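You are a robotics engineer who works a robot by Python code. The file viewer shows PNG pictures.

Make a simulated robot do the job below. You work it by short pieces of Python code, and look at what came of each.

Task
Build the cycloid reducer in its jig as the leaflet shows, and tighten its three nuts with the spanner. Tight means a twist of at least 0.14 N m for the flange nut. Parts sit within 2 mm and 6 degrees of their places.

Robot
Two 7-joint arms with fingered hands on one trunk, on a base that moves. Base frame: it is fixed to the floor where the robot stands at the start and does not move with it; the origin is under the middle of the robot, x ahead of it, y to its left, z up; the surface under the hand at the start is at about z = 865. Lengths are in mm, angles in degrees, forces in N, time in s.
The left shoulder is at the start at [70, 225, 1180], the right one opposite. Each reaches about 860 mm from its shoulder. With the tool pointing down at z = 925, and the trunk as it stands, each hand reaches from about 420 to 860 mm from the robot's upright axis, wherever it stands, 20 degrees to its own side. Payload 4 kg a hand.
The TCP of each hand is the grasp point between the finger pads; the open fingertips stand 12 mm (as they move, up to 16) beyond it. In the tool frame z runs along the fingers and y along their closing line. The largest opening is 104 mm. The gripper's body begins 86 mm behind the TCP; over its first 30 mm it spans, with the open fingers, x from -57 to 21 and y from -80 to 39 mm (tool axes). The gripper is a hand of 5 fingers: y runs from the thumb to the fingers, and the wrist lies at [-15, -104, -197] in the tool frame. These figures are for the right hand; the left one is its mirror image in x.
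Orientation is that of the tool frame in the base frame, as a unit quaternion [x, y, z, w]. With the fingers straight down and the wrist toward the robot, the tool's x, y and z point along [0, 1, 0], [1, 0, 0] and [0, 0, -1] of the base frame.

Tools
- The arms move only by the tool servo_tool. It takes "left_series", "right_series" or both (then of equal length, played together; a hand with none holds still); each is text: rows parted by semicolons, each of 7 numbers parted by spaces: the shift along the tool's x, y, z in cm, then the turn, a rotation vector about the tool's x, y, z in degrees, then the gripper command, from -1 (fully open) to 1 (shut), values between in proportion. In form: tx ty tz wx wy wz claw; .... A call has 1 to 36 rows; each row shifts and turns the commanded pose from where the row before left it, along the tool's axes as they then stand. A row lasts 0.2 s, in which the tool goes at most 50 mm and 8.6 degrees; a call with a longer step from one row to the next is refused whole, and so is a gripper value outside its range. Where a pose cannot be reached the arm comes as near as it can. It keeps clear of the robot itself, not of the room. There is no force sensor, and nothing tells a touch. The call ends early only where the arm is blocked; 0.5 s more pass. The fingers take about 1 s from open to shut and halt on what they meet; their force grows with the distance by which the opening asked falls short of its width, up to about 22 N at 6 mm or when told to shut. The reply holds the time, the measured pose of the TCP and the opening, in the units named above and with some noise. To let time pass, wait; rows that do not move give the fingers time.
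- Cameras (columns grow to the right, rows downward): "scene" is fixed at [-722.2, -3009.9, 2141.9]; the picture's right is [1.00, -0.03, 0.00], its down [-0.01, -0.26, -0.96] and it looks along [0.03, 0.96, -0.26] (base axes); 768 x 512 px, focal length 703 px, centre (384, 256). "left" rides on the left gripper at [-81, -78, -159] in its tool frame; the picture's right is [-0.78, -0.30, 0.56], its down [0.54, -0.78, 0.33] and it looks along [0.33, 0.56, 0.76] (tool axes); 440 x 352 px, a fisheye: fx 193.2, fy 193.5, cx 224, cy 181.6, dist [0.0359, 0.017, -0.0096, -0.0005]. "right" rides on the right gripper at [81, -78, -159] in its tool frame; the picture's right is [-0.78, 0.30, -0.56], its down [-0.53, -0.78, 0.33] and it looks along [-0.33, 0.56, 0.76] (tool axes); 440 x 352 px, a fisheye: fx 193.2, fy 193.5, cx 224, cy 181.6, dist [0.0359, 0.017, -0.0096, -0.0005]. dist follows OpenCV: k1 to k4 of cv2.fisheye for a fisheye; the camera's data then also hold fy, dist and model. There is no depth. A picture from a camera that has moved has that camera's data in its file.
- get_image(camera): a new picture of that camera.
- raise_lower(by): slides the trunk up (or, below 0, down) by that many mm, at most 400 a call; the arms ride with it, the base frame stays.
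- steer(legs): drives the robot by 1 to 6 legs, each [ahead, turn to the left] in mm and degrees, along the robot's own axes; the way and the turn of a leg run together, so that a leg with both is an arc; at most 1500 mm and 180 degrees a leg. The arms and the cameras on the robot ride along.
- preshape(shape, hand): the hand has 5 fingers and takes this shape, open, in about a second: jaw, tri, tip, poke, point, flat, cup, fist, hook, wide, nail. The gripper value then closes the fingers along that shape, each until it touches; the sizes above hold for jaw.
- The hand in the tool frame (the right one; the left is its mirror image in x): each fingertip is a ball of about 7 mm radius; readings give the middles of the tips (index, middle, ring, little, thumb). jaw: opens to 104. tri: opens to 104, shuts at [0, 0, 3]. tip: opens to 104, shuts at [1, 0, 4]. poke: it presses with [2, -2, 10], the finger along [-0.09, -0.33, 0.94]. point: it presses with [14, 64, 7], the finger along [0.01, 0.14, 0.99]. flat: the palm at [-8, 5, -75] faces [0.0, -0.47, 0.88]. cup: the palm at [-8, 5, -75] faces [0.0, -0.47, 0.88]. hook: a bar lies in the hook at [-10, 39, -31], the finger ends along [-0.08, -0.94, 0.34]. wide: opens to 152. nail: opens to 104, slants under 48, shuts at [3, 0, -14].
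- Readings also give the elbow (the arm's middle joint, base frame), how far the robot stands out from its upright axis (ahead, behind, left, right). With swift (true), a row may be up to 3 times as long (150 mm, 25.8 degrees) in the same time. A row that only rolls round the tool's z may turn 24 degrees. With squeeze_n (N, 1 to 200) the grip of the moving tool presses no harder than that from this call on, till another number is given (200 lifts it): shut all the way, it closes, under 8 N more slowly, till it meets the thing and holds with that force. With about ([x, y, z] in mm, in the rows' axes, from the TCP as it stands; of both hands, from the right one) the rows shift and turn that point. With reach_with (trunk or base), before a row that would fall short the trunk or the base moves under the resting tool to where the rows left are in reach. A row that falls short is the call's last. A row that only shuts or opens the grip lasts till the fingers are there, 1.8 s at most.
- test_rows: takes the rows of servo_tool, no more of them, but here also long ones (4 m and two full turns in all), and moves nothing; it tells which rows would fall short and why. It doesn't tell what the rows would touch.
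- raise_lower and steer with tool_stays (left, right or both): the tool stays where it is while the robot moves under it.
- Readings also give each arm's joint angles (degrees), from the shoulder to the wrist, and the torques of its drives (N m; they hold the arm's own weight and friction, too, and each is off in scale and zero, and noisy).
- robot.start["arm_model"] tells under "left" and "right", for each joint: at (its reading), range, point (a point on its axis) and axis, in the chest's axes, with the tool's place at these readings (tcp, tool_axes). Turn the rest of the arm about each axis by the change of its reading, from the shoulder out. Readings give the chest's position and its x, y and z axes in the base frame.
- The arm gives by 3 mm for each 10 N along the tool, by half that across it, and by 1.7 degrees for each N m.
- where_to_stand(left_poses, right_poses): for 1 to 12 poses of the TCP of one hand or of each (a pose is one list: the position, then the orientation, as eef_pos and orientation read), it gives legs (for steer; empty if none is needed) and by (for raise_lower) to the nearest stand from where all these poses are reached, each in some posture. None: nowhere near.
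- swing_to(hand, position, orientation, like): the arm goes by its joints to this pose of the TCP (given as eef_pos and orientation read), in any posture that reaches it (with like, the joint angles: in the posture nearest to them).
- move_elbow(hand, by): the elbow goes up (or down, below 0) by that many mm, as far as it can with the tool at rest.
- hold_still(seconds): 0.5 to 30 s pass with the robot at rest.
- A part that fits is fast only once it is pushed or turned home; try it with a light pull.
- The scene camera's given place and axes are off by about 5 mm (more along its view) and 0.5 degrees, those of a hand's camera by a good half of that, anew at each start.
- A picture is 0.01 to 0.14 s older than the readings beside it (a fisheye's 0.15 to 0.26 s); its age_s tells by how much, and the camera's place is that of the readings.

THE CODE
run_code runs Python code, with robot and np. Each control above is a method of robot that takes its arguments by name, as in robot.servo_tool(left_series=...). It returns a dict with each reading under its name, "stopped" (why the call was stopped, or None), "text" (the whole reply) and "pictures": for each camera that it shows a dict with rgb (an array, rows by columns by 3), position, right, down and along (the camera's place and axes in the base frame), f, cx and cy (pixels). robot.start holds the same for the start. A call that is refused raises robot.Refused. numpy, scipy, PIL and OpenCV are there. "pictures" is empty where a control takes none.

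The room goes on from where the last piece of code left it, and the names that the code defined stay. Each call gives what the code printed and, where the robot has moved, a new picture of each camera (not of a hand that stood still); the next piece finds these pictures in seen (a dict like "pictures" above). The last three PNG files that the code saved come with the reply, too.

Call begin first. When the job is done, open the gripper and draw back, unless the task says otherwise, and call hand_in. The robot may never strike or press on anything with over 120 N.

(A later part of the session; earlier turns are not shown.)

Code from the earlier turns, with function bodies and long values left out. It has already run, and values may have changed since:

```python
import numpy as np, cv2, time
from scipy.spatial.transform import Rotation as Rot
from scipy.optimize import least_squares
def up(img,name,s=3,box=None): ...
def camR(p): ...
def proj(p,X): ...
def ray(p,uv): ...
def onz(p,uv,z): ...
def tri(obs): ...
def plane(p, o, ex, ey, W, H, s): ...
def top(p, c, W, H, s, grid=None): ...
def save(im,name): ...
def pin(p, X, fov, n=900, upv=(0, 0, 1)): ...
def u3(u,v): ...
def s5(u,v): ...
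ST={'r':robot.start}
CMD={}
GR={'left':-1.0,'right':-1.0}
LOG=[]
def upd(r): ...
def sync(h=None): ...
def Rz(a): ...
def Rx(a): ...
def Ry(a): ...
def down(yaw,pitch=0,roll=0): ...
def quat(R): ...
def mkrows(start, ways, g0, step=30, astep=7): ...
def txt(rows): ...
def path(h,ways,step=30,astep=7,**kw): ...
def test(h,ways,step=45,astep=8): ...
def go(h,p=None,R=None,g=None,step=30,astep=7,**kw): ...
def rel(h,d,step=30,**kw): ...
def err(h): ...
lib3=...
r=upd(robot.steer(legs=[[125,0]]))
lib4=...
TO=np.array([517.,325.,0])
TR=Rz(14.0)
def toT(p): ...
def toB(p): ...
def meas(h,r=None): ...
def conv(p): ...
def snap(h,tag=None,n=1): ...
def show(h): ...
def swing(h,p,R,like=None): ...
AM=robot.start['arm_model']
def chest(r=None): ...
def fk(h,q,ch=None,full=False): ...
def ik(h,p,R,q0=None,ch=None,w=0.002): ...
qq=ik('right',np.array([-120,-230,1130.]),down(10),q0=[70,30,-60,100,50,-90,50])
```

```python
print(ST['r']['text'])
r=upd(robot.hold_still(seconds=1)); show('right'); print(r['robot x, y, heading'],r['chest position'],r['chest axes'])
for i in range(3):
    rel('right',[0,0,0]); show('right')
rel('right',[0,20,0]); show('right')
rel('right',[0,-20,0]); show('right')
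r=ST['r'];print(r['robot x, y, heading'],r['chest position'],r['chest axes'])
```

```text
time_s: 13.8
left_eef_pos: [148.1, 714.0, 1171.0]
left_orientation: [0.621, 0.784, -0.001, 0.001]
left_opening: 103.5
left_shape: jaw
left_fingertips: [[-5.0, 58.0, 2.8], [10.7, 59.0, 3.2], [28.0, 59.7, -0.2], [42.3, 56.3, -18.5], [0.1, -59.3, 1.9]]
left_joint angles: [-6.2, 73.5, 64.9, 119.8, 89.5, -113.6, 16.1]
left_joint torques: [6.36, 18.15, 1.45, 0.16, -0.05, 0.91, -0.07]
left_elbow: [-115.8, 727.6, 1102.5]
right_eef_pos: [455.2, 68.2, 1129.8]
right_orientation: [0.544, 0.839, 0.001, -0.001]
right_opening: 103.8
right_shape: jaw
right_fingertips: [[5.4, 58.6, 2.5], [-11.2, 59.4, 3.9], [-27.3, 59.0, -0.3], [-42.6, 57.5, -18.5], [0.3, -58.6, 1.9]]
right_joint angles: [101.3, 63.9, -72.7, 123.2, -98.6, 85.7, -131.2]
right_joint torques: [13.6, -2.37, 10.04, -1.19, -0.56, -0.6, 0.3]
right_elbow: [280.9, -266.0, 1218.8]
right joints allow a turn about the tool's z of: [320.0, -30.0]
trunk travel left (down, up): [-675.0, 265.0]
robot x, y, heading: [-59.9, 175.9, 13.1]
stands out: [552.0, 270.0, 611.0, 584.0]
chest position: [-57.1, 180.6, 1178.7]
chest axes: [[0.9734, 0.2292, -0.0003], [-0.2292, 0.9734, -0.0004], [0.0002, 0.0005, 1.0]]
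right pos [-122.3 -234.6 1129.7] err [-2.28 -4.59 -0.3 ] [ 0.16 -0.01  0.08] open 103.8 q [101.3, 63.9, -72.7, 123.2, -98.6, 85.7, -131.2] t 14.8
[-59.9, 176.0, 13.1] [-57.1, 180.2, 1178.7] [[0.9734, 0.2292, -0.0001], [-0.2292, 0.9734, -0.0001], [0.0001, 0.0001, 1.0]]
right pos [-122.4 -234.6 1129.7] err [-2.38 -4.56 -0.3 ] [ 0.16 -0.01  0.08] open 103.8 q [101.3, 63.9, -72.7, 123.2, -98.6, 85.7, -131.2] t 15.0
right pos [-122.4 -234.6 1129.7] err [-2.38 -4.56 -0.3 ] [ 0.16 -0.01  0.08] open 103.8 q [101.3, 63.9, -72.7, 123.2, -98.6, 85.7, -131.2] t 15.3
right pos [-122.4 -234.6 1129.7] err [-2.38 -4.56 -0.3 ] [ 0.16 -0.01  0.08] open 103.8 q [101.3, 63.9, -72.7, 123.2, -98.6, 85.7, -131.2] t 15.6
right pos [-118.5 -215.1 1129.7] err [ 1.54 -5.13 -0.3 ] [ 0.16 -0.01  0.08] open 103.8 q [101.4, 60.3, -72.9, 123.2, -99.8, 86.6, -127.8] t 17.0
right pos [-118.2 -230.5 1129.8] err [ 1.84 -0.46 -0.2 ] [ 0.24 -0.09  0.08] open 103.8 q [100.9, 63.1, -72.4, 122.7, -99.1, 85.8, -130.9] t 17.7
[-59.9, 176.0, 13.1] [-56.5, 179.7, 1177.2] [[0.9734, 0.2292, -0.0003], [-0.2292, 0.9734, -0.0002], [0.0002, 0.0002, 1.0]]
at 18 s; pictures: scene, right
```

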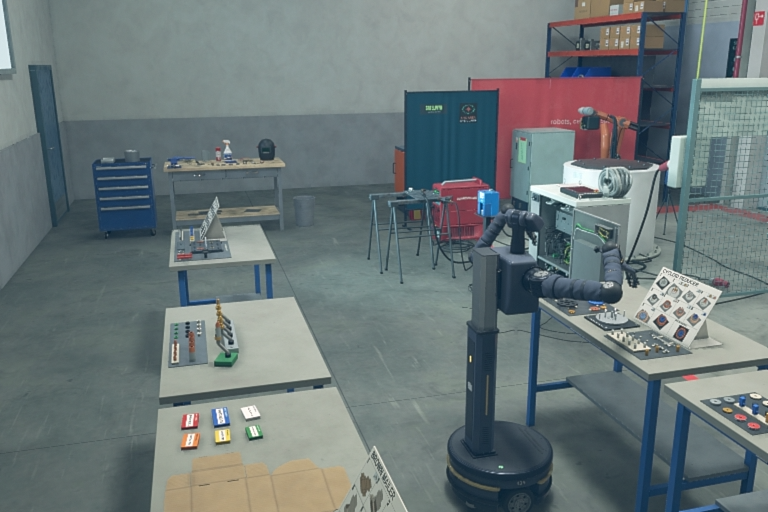

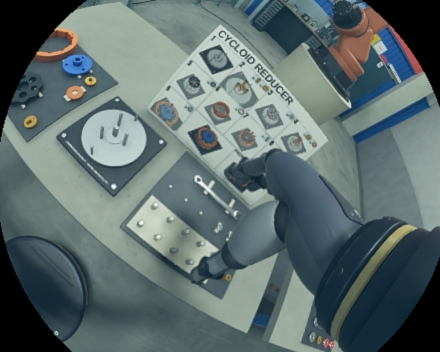

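```python
go('right',[-110,-200,1020],down(10),step=30); show('right')
pics=[]
for d in ([0,20,0],[0,-20,0],[20,0,0],[-20,0,0],[0,0,20],[0,0,-20],[0,20,0],[0,20,0]):
    rel('right',d); rel('right',-np.array(d)); upd(robot.hold_still(seconds=0.5)); p=snap('right',n=2); pics.append(p); show('right'); 
    r=ST['r']; print('   fk',np.round(fk('right',r['right_joint angles'])[0],1),'chest',r['chest position'],'cam',p['position'],'left',meas('left')[0])
g0=cv2.cvtColor(pics[0]['rgb'],cv2.COLOR_RGB2GRAY)
m=np.zeros_like(g0); m[30:290,20:200]=255
pts=cv2.goodFeaturesToTrack(g0,100,0.05,5,mask=m)
for p in pics:
    g=cv2.cvtColor(p['rgb'],cv2.COLOR_RGB2GRAY); q,s,e=cv2.calcOpticalFlowPyrLK(g0,g,pts,None,winSize=(15,15))
    X=onz(pics[0],pts[:,0],875); X2=onz(pics[0],q[:,0],875); ok=(X[:,0]<130)&(X[:,0]>-150)
    print('true shift',np.median(X-X2,0),'read shift',p['position']-pics[0]['position'])
```

```text
right pos [-109.5 -201.2 1019.1] err [ 0.48 -1.18 -0.9 ] [ 0.16 -0.01  0.08] open 103.8 q [87.7, 60.8, -79.6, 127.9, -116.8, 76.6, -121.9] t 19.0
right pos [-110.3 -202.3 1020.7] err [-0.32 -2.32  0.7 ] [ 0.16 -0.01  0.08] open 103.8 q [88.1, 61.2, -80.2, 128.2, -116.8, 76.3, -121.6] t 20.9
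   fk [-110.5 -201.9 1020.3] chest [-57.0, 180.6, 1180.5] cam [-202.407 -136.797 1178.4  ] left [-263.641  467.054 1170.2  ]
right pos [-112.2 -201.9 1020.7] err [-2.17 -1.86  0.7 ] [ 0.16 -0.01  0.08] open 103.8 q [87.8, 61.0, -79.7, 128.3, -116.8, 76.7, -121.6] t 22.9
   fk [-111.1 -200.8 1021.3] chest [-57.0, 180.6, 1180.8] cam [-203.402 -135.003 1180.9  ] left [-263.859  467.005 1170.3  ]
right pos [-111.4 -201.8 1020.5] err [-1.44 -1.84  0.5 ] [ 0.08 -0.08  0.08] open 103.8 q [87.4, 60.9, -79.4, 128.2, -116.9, 76.8, -121.7] t 24.9
   fk [-111.1 -202.  1020.2] chest [-57.0, 179.3, 1180.7] cam [-203.862 -136.434 1179.3  ] left [-263.738  467.078 1170.3  ]
right pos [-109.5 -202.  1019.4] err [ 0.48 -2.   -0.6 ] [ 0.24 -0.09  0.08] open 103.8 q [86.9, 60.7, -79.1, 128.0, -117.3, 76.7, -121.7] t 26.8
   fk [-109.9 -201.4 1018.9] chest [-57.4, 179.0, 1180.1] cam [-201.849 -136.214 1177.   ] left [-263.689  466.448 1169.9  ]
right pos [-110.3 -201.3 1019.3] err [-0.27 -1.3  -0.7 ] [ 0.24 -0.09  0.08] open 103.8 q [85.2, 60.7, -77.8, 128.2, -118.0, 77.1, -121.9] t 28.5
   fk [-109.5 -200.4 1019.6] chest [-56.5, 180.6, 1184.3] cam [-202.771 -136.191 1179.   ] left [-263.349  465.744 1170.9  ]
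right pos [-109.5 -198.8 1020.4] err [0.55 1.17 0.4 ] [ 0.24 -0.09  0.08] open 103.8 q [85.0, 60.4, -77.5, 127.9, -118.0, 77.3, -122.0] t 30.2
   fk [-108.2 -199.6 1020. ] chest [-56.6, 180.7, 1184.3] cam [-201.17  -135.971 1179.9  ] left [-263.519  465.89  1170.8  ]
right pos [-110.6 -200.9 1020.1] err [-0.59 -0.91  0.1 ] [ 0.24 -0.09  0.08] open 103.8 q [84.7, 60.7, -77.0, 128.2, -117.9, 77.4, -122.2] t 32.2
   fk [-110.  -202.  1022.1] chest [-56.6, 179.2, 1185.7] cam [-201.534 -136.19  1179.8  ] left [-262.476  465.527 1170.6  ]
right pos [-110.9 -201.3 1019.7] err [-0.88 -1.25 -0.3 ] [ 0.24 -0.09  0.08] open 103.8 q [84.3, 60.5, -76.8, 128.4, -118.2, 77.6, -121.9] t 34.3
   fk [-111.  -198.6 1019.7] chest [-57.1, 181.0, 1184.7] cam [-202.844 -134.833 1179.   ] left [-263.761  464.92  1170.3  ]
true shift [0. 0. 0.] read shift [0. 0. 0.]
true shift [0.496 2.516 0.   ] read shift [-0.996  1.794  2.5  ]
true shift [0.568 1.876 0.   ] read shift [-1.455  0.363  0.9  ]
true shift [0.93  1.455 0.   ] read shift [ 0.557  0.582 -1.4  ]
true shift [1.026 2.15  0.   ] read shift [-0.364  0.606  0.6  ]
true shift [2.908 3.175 0.   ] read shift [1.236 0.825 1.5  ]
true shift [1.679 1.664 0.   ] read shift [0.873 0.607 1.4  ]
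true shift [0.047 2.504 0.   ] read shift [-0.438  1.964  0.6  ]
at 34 s; pictures: scene, right
```

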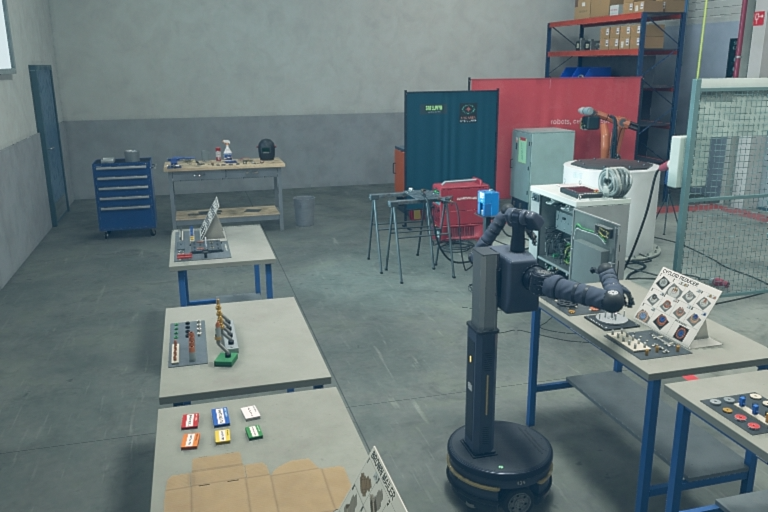

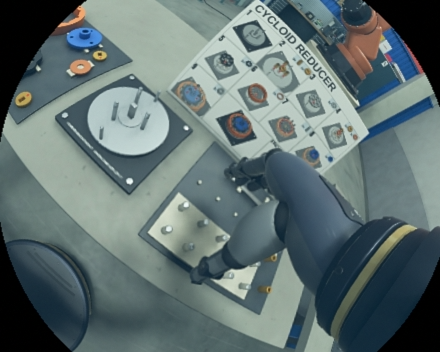

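```python
CAMT={'right':np.array([81,-78,-159.]),'left':np.array([-81,-78,-159.])}
def rmin(a,b):
    a=a/np.linalg.norm(a);b=b/np.linalg.norm(b);v=np.cross(a,b);s=np.linalg.norm(v)
    return Rot.from_rotvec(v/max(s,1e-9)*np.arctan2(s,a@b)).as_matrix()
LO=np.array([140,10,866.]); LX=np.array([0,-1.,0]); LU=np.array([.547,0,.837]); LN=np.array([-.837,0,.547])
def leafpose(u,v,D,d=(0.4,0.35,0.85)):
    d=np.array(d);d/=np.linalg.norm(d); Rn=down(0,-35); R=rmin(Rn@d,-LN)@Rn
    c=LO+LX*u+LU*v+LN*D; return c-R@CAMT['right'],R
go('right',[-100,-230,1150],down(10),g=1.0,step=35)
p,R=leafpose(216,160,300); print(p,R)
qq=ik('right',p,R,q0=[60,30,-60,100,50,-50,50]); print(qq)
r=swing('right',p,R,like=qq[0]); show('right')
```

```text
[  91.508 -350.762 1102.991] [[ 0.333  0.798  0.502]
 [ 0.917 -0.15  -0.37 ]
 [-0.22   0.583 -0.782]]
(array([ 76.7,  53. , -69. , 102.6,  14.5, -74.9,  59.6]), 0.0)
right pos [  90.7 -349.8 1102.1] err [0. 0. 0.] [0. 0. 0.] open 0.1 q [78.5, 53.6, -71.8, 102.4, 15.4, -74.0, 61.2] t 40.2
at 40 s; pictures: scene, right
```

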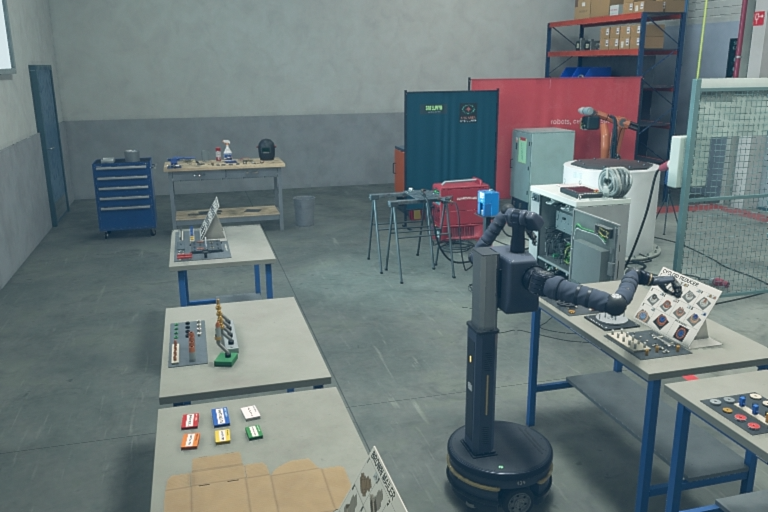

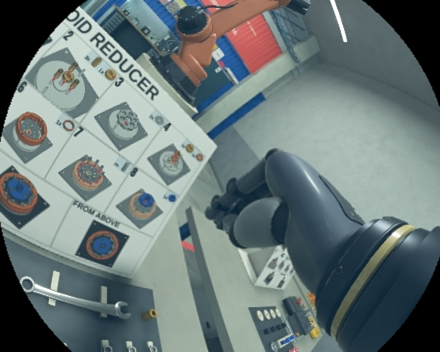

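```python
a=snap('right','leaf',n=4)
p,R=leafpose(110,160,300); go('right',p,R); upd(robot.hold_still(seconds=0.5)); b=snap('right','leaf',n=4); show('right')
A=plane(a,LO+LX*216+LU*155,LX,-LU,480,350,2.5); B=plane(b,LO+LX*216+LU*155,LX,-LU,480,350,2.5)
save(A,'a.png'); save(B,'b.png')
```

```text
right pos [  92.1 -246.8 1104.8] err [ 0.62 -2.06  1.81] [-0.3  -0.16 -0.21] open 0.1 q [80.1, 39.2, -73.8, 101.9, 10.8, -87.6, 64.3] t 42.0
at 42 s; pictures: scene, right, a.png, b.png
```

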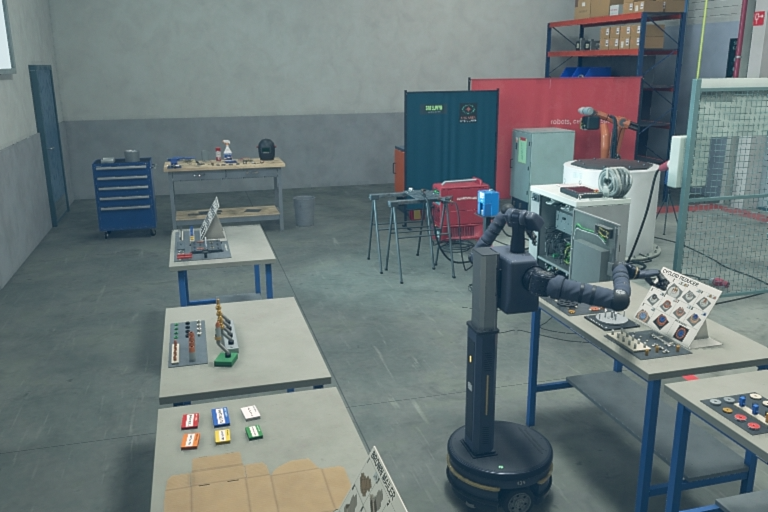

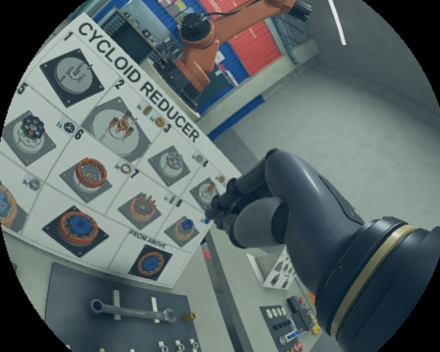

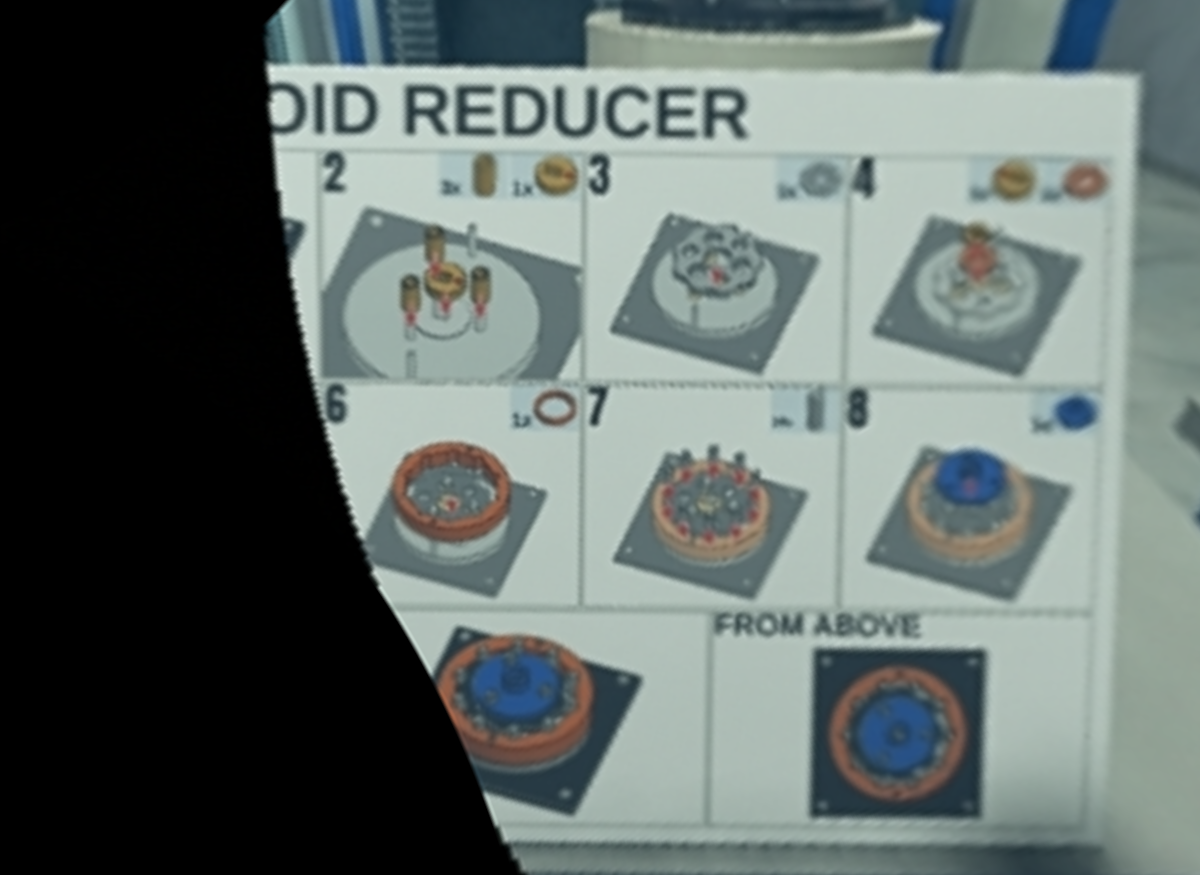

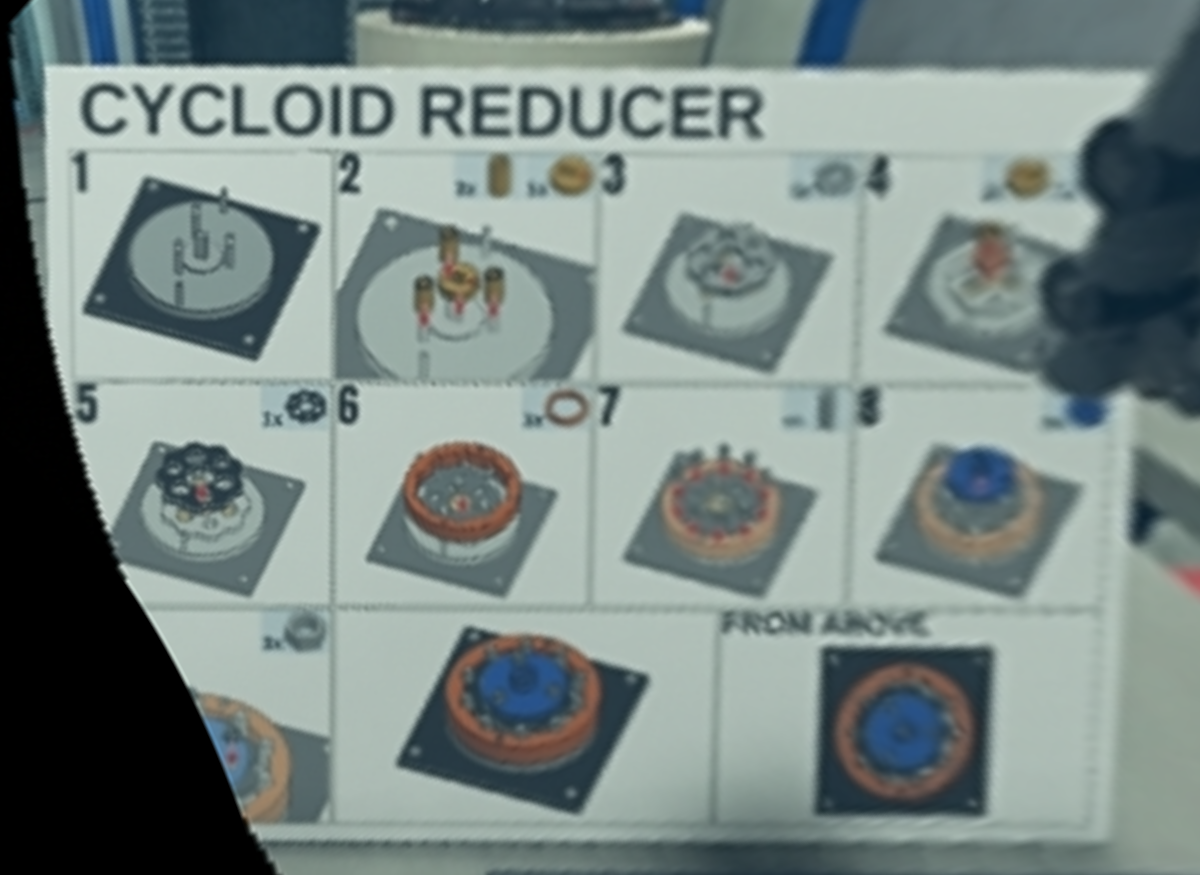

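```python
def pl2X(u,v): return LO+LX*216+LU*155+LX*((u+.5)/2.5-240)-LU*((v+.5)/2.5-175)
gA=cv2.cvtColor(A,cv2.COLOR_RGB2GRAY);gB=cv2.cvtColor(B,cv2.COLOR_RGB2GRAY)
m=np.zeros_like(gA); m[80:820,500:980]=255; m[80:550,340:980]=255
pts=cv2.goodFeaturesToTrack(gA,150,0.05,15,mask=m,blockSize=9); q,s,e=cv2.calcOpticalFlowPyrLK(gA,gB,pts,None,winSize=(41,41))
XX=np.array([tri([(a,proj(a,pl2X(*u))),(b,proj(b,pl2X(*v)))])[0] for u,v in zip(pts[:,0],q[:,0])])
c=XX.mean(0); n=np.linalg.svd(XX-c)[2][2]; n*=np.sign(n[2]); print(c,n,((XX-c)@n).std())
LN=n; LX=np.cross([0,0,1],n); LX/=np.linalg.norm(LX); LU=np.cross(n,LX); LO=LO-((LO-c)@n)*n; print(LO,LX,LU)
HP=np.array([[6,7,11],[-11,7,11],[0,-8,10],[24,41,-40],[-58,41,-40],[24,20,0],[-58,20,0],[24,-52,-60],[21,39,-86]],float)
for u,v in [(54,220),(160,50)]:
    p,R=leafpose(u,v,175,(0.45,0.4,0.8)); W=HP@R.T+p; print(p,((W-LO)@LN).min(),W[:,2].min(),ik('right',p,R))
```

```text
[ 343.687 -176.265  972.343] [ 0.386 -0.917  0.102] 56.57324403409749
[ 240.342 -228.606  892.561] [ 0.922  0.388 -0.   ] [-0.04   0.094  0.995]
[ 411.288 -200.852 1017.276] 34.425608302943374 996.4012851725545 (array([ 83.1,  13. , -68.3,   7.2, 144.7, -61.8, -64.5]), 265.93)
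[ 515.727 -175.758  848.164] 34.42560830294339 827.2892885867049 (array([ 76. ,   9.3, -98.5,   7.2,  -1.9,  47.2, 103.3]), 371.92)
at 42 s; pictures: none, as the robot has not moved
```

```python
LO=np.array([140,10,866.]); LX=np.array([0,-1.,0]); LU=np.array([.547,0,.837]); LN=np.array([-.837,0,.547])
d=(q-pts)[:,0]; ok=(d[:,0]>2)&(d[:,0]<22)&(abs(d[:,1])<4); print(ok.sum(),len(ok))
XX=XX[ok]
for it in range(3):
    c=XX.mean(0); n=np.linalg.svd(XX-c)[2][2]; n*=np.sign(n[2]); e=(XX-c)@n; print(c,n,e.std()); XX=XX[abs(e)<2*e.std()]
LN=n; LX=np.cross([0,0,1],n); LX/=np.linalg.norm(LX); LU=np.cross(n,LX); LO=LO-((LO-c)@n)*n; print(LO,LX,LU)
for u,v in [(54,220),(160,50),(370,220)]:
    p,R=leafpose(u,v,175,(0.45,0.4,0.8)); W=HP@R.T+p; print(p,((W-LO)@LN).min(),W[:,2].min(),ik('right',p,R))
```

```text
121 150
[ 232.992 -231.352 1032.317] [-0.857 -0.006  0.515] 0.38851393896529834
[ 233.913 -230.225 1033.876] [-0.857 -0.006  0.516] 0.2709580291258344
[ 235.532 -226.162 1036.627] [-0.857 -0.006  0.515] 0.2174939466726863
[133.554   9.954 869.878] [ 0.007 -1.     0.   ] [0.515 0.004 0.857]
[ 202.696 -195.52  1085.614] 34.425608302943225 1073.1947762102077 (array([ 81.9,  17.5, -73.9,  65.5,   7.5, -76. ,  61.3]), 0.0)
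[ 115.818 -302.137  939.94 ] 34.425608302943374 927.5202623528396 (array([ 50. ,  35.4, -55.4,  89.9, -11.2, -72.2,  61.7]), 0.0)
[ 204.93  -511.512 1085.614] 34.42560830294325 1073.1947762102077 (array([ 77.6,  43.9, -62.4,  56. ,  20.2, -43.9,  39.4]), 0.0)
at 42 s; pictures: none, as the robot has not moved
```

```python
cells={1:(55,222),2:(160,222),3:(265,222),4:(368,222),8:(368,130),7:(265,130),6:(160,130),5:(55,130),9:(55,45),10:(185,45),11:(335,45)}
LP={}
p,R=leafpose(55,222,230,(0.45,0.4,0.8)); go('right',p,R)
for k,(u,v) in cells.items():
    p,R=leafpose(u,v,165,(0.45,0.4,0.8)); go('right',p,R,step=25); upd(robot.hold_still(seconds=0.5)); LP[k]=snap('right','leaf',n=4)
p,R=leafpose(335,100,260,(0.45,0.4,0.8)); go('right',p,R,step=25)
def cell(k,s=6.5,W=110,H=96): u,v=cells[k]; return plane(LP[k],LO+LX*u+LU*v,LX,-LU,W,H,s)
save(np.vstack([np.hstack([cell(1),cell(2)]),np.hstack([cell(3),cell(4)])]),'a.png')
save(np.vstack([np.hstack([cell(5),cell(6)]),np.hstack([cell(7),cell(8)])]),'b.png')
save(np.vstack([np.hstack([cell(9),cell(10)]),np.hstack([cell(11),cell(11)*0])]),'c.png')
```

```text
at 66 s; pictures: scene, right, a.png, b.png, c.png
```

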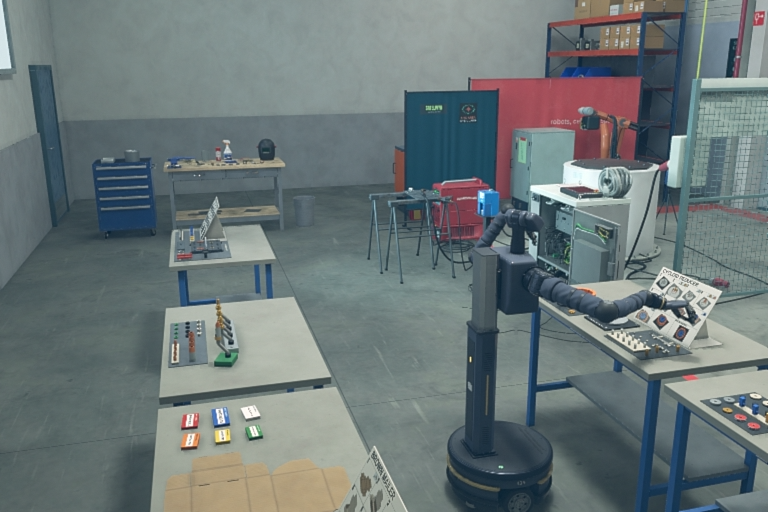

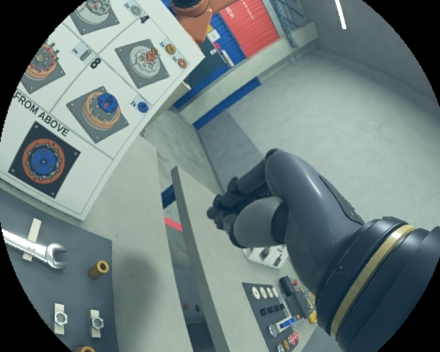

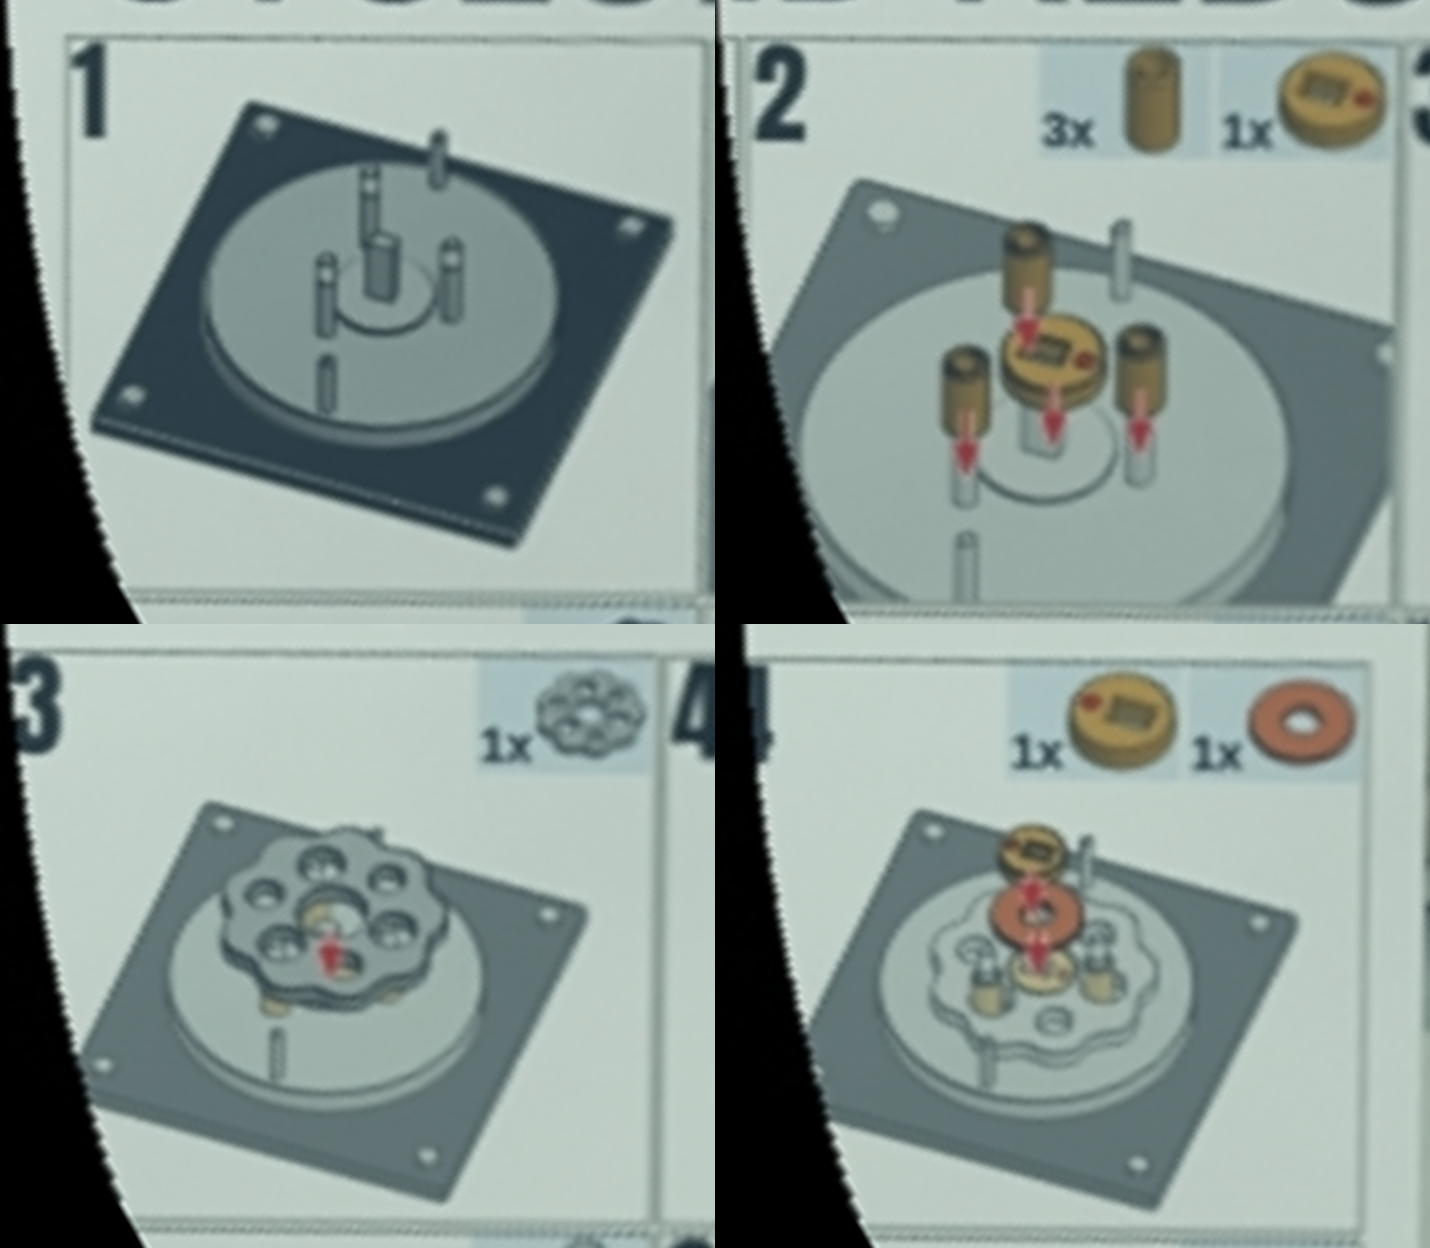

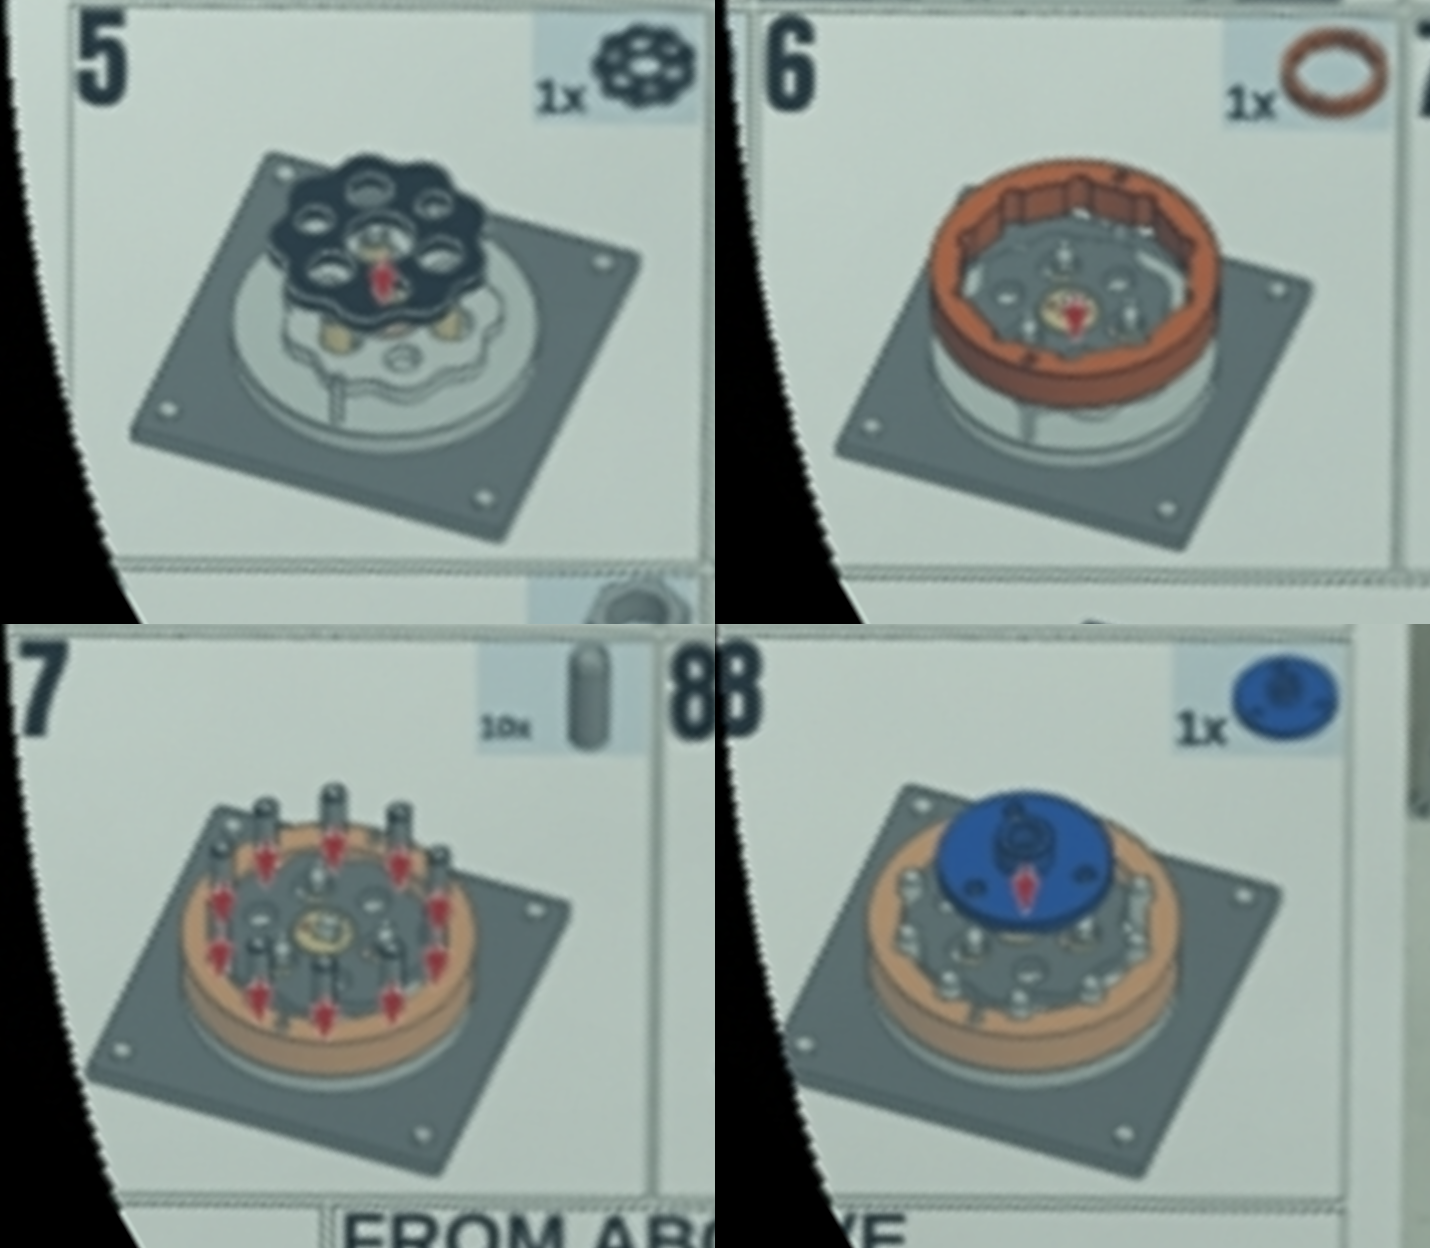

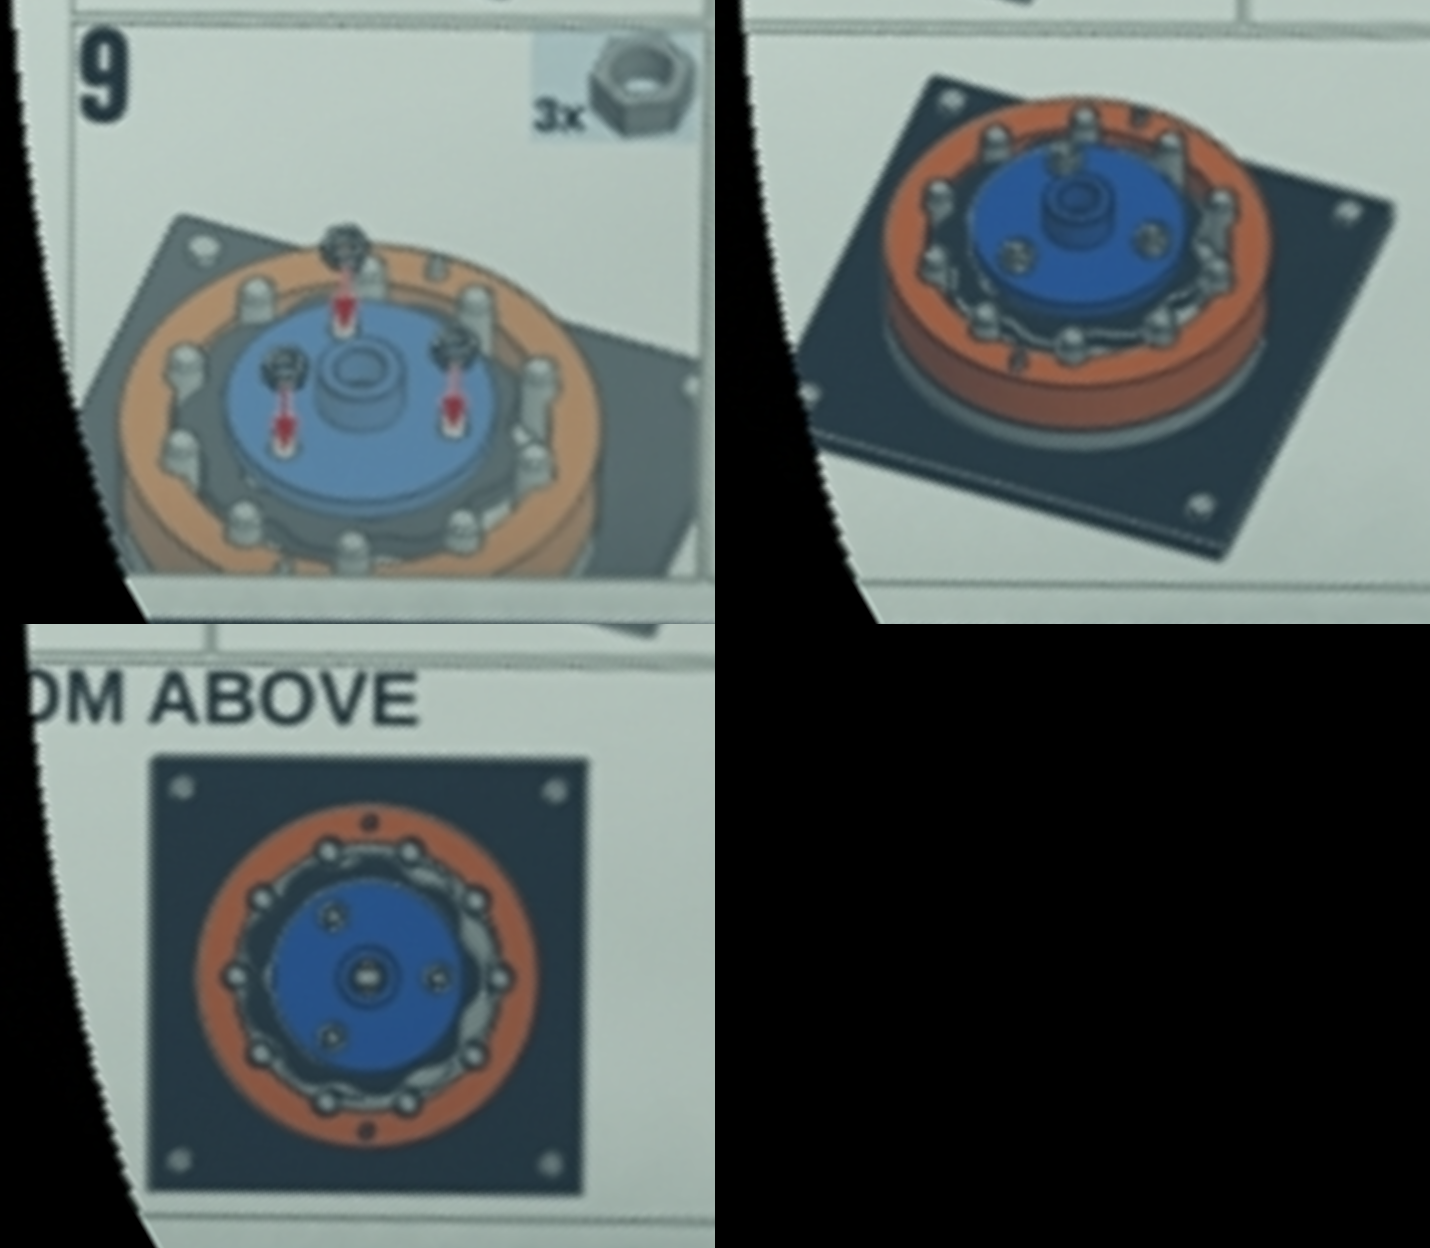

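```python
def campose(h,c,R): return np.asarray(c,float)-R@CAMT[h],R
def still(t=0.5): upd(robot.hold_still(seconds=t))
SV=[]
go('right',[0,-420,1020],down(0))
views=[((-10,-400,1120),0,0,0),((-100,-380,1110),0,0,0),((40,-310,1110),30,0,0),((-80,-290,1110),-20,0,0),((-60,-200,1110),0,0,0),((20,-180,1120),50,0,0),
       ((-120,-130,1100),0,-20,0),((-40,-60,1130),0,0,0),((-10,20,1130),30,0,0),((-90,-60,1140),70,0,0),((-150,60,1080),10,-25,0),((-30,-110,1080),20,-15,-20),((-130,-30,1200),-15,0,15)]
for c,y,pt,ro in views:
    p,R=campose('right',c,down(y,pt,ro)); W=HP@R.T+p; print(np.round(p),round(((W-LO)@LN).min()),round(W[:,2].min()),ik('right',p,R))
```

```text
[  68. -481.  961.] 89 950 (array([ 74.4,  58.6, -67.2,  66.4,  75.4, -58.5,   5.7]), 0.0)
[ -22. -461.  951.] 161 940 (array([ 67.8,  74.8, -67.5,  92.9,  72.7, -55.9,  19.6]), 0.0)
[ 148. -341.  951.] -8 940 (array([ 77.7,  32.6, -59.9,  38.6,  84. , -63.7, -32.2]), 0.0)
[ -34. -393.  951.] 165 940 (array([ 74.9,  70.2, -76.7, 106.8,  53.3, -70.5,  60.7]), 0.0)
[  18. -281.  951.] 125 940 (array([ 76.8,  55.1, -77.2,  99.4,  56.6, -66.5,  47.3]), 0.0)
[ 132. -172.  961.] 0 950 (array([ 78.8,  23.2, -64.6,  47. ,  87.7, -66.1, -33.7]), 0.0)
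[   8. -211.  977.] 152 965 (array([ 68.6,  53.4, -73.3, 116.7,  26.9, -68.4,  68.3]), 0.0)
[  38. -141.  971.] 118 960 (array([ 86.4,  35.6, -86.4,  94.4,  54.9, -72.8,  62.4]), 0.0)
[ 98. -11. 971.] 43 960 (array([ 82.6,  14.3, -77.8,  65. ,  66.4, -61.3,  21.2]), 0.0)
[ 13. -14. 981.] 108 970 (array([ 79.7,  22.5, -72.6,  76.3,  90.1, -65.7, -21.2]), 0.0)
[ -0.   4. 969.] 146 956 (array([ 70. ,  23.3, -80.7, 108.8,  13.6, -77.8,  75.4]), 0.0)
[ 115. -196.  983.] 61 971 (array([ 74.6,  37.4, -73.7,  89.4,  33.3, -61.4,  33.9]), 0.0)
[ -64.  -86. 1025.] 232 1010 (array([ 98.9,  38.8, -93.3, 118.8,  58.5, -79.5, 103.2]), 0.0)
at 67 s; pictures: scene, right
```

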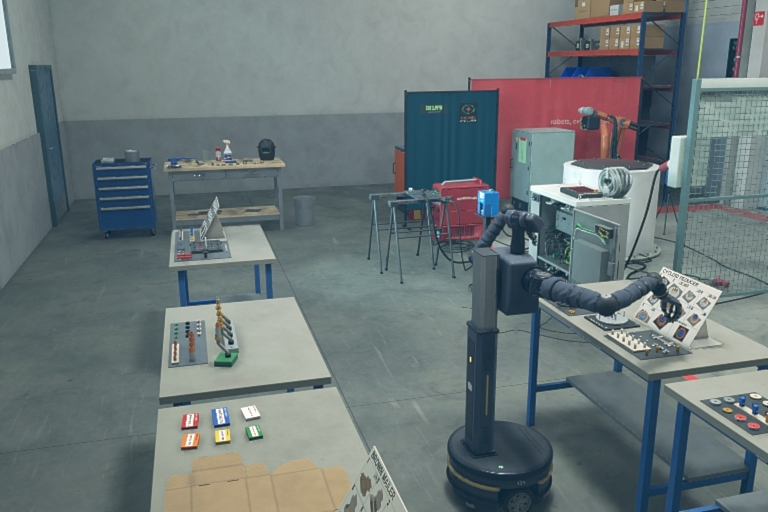

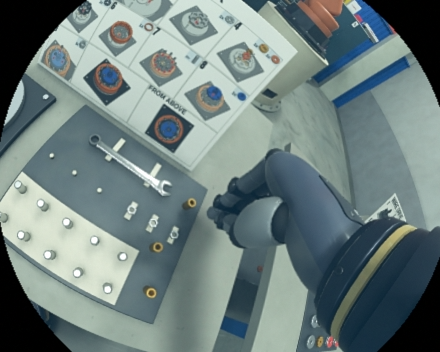

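```python
HPO=np.array([[6,66,11],[-11,66,11],[-28,67,7],[-50,64,-15],[0,-67,10],[24,74,-40],[-58,74,-40],[24,74,0],[-58,-68,-60],[24,-68,-60],[21,39,-86],[-57,39,-86],[110,-100,-160],[110,-50,-150],[-15,-104,-197]],float)
def leafclear(h,p,R,g):
    H=(HP if g>0.5 else HPO).copy(); H=np.vstack([H,HPO[-3:]])
    if h=='left': H[:,0]*=-1
    W=H@R.T+p-LO; u=W@LX; v=W@LU; n=W@LN
    du=np.maximum(0,np.maximum(-u,u-436)); dv=np.maximum(0,v-305)
    return float(np.min(np.where((du>0)|(dv>0),np.sqrt(du**2+dv**2+np.maximum(n,0)**2),n)))
def path(h,ways,step=30,astep=7,clear=10,**kw):
    rows,poses=mkrows(CMD[h],ways,GR[h],step,astep)
    for (pp,RR),rw in zip(poses,rows):
        c=leafclear(h,pp,RR,rw[6])
        if c<clear: raise RuntimeError('leaflet clearance %.0f at %s'%(c,pp))
    for i in range(0,len(rows),36):
        rr=rows[i:i+36]
        r=upd(robot.servo_tool(**{h+'_series':txt(rr)},**kw))
        CMD[h]=poses[i+len(rr)-1]; GR[h]=rr[-1][6]
        if r.get('stopped'):
            print(r['text'][:900]); sync(h); raise RuntimeError('stopped')
    return r
views[2]=((0,-310,1110),30,0,0); views[5]=((-20,-180,1120),50,0,0)
for c,y,pt,ro in views:
    p,R=campose('right',c,down(y,pt,ro)); go('right',p,R); still(); SV.append(snap('right','sv',n=3)); print(*err('right'))
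save(top(SV[1],[-10,-330,872],260,300,4,25),'a.png'); save(top(SV[4],[-10,-230,872],260,300,4,25),'b.png'); save(top(SV[8],[0,0,884],240,240,4,25),'c.png')
```

```text
[-0.1  -2.28  3.5 ] [-0.25 -0.05 -0.51]
[-1.43 -3.33  2.3 ] [-0.34 -0.12 -0.35]
[-1.26 -1.88  2.  ] [-0.41  0.02 -0.16]
[ 2.35 -1.98  0.9 ] [-0.36  0.2  -0.32]
[ 1.99 -0.5  -0.9 ] [-0.09 -0.07 -0.03]
[ 1.81 -1.28  2.5 ] [-0.31 -0.1  -0.35]
[ 0.75 -0.73  1.53] [-0.55 -0.02 -0.16]
[ 0.94 -2.07  1.4 ] [-0.09 -0.07 -0.03]
[ 4.24 -1.88  1.1 ] [-0.3  -0.21 -0.05]
[ 3.76 -1.88 -0.1 ] [-0.14 -0.08 -0.31]
[ 2.54 -1.17 -0.56] [0.09 0.02 0.11]
[-0.04 -1.19  3.87] [-0.33 -0.12 -0.19]
[ 2.42 -0.81  1.25] [-0.51 -0.14 -0.1 ]
at 97 s; pictures: scene, right, a.png, b.png, c.png
```

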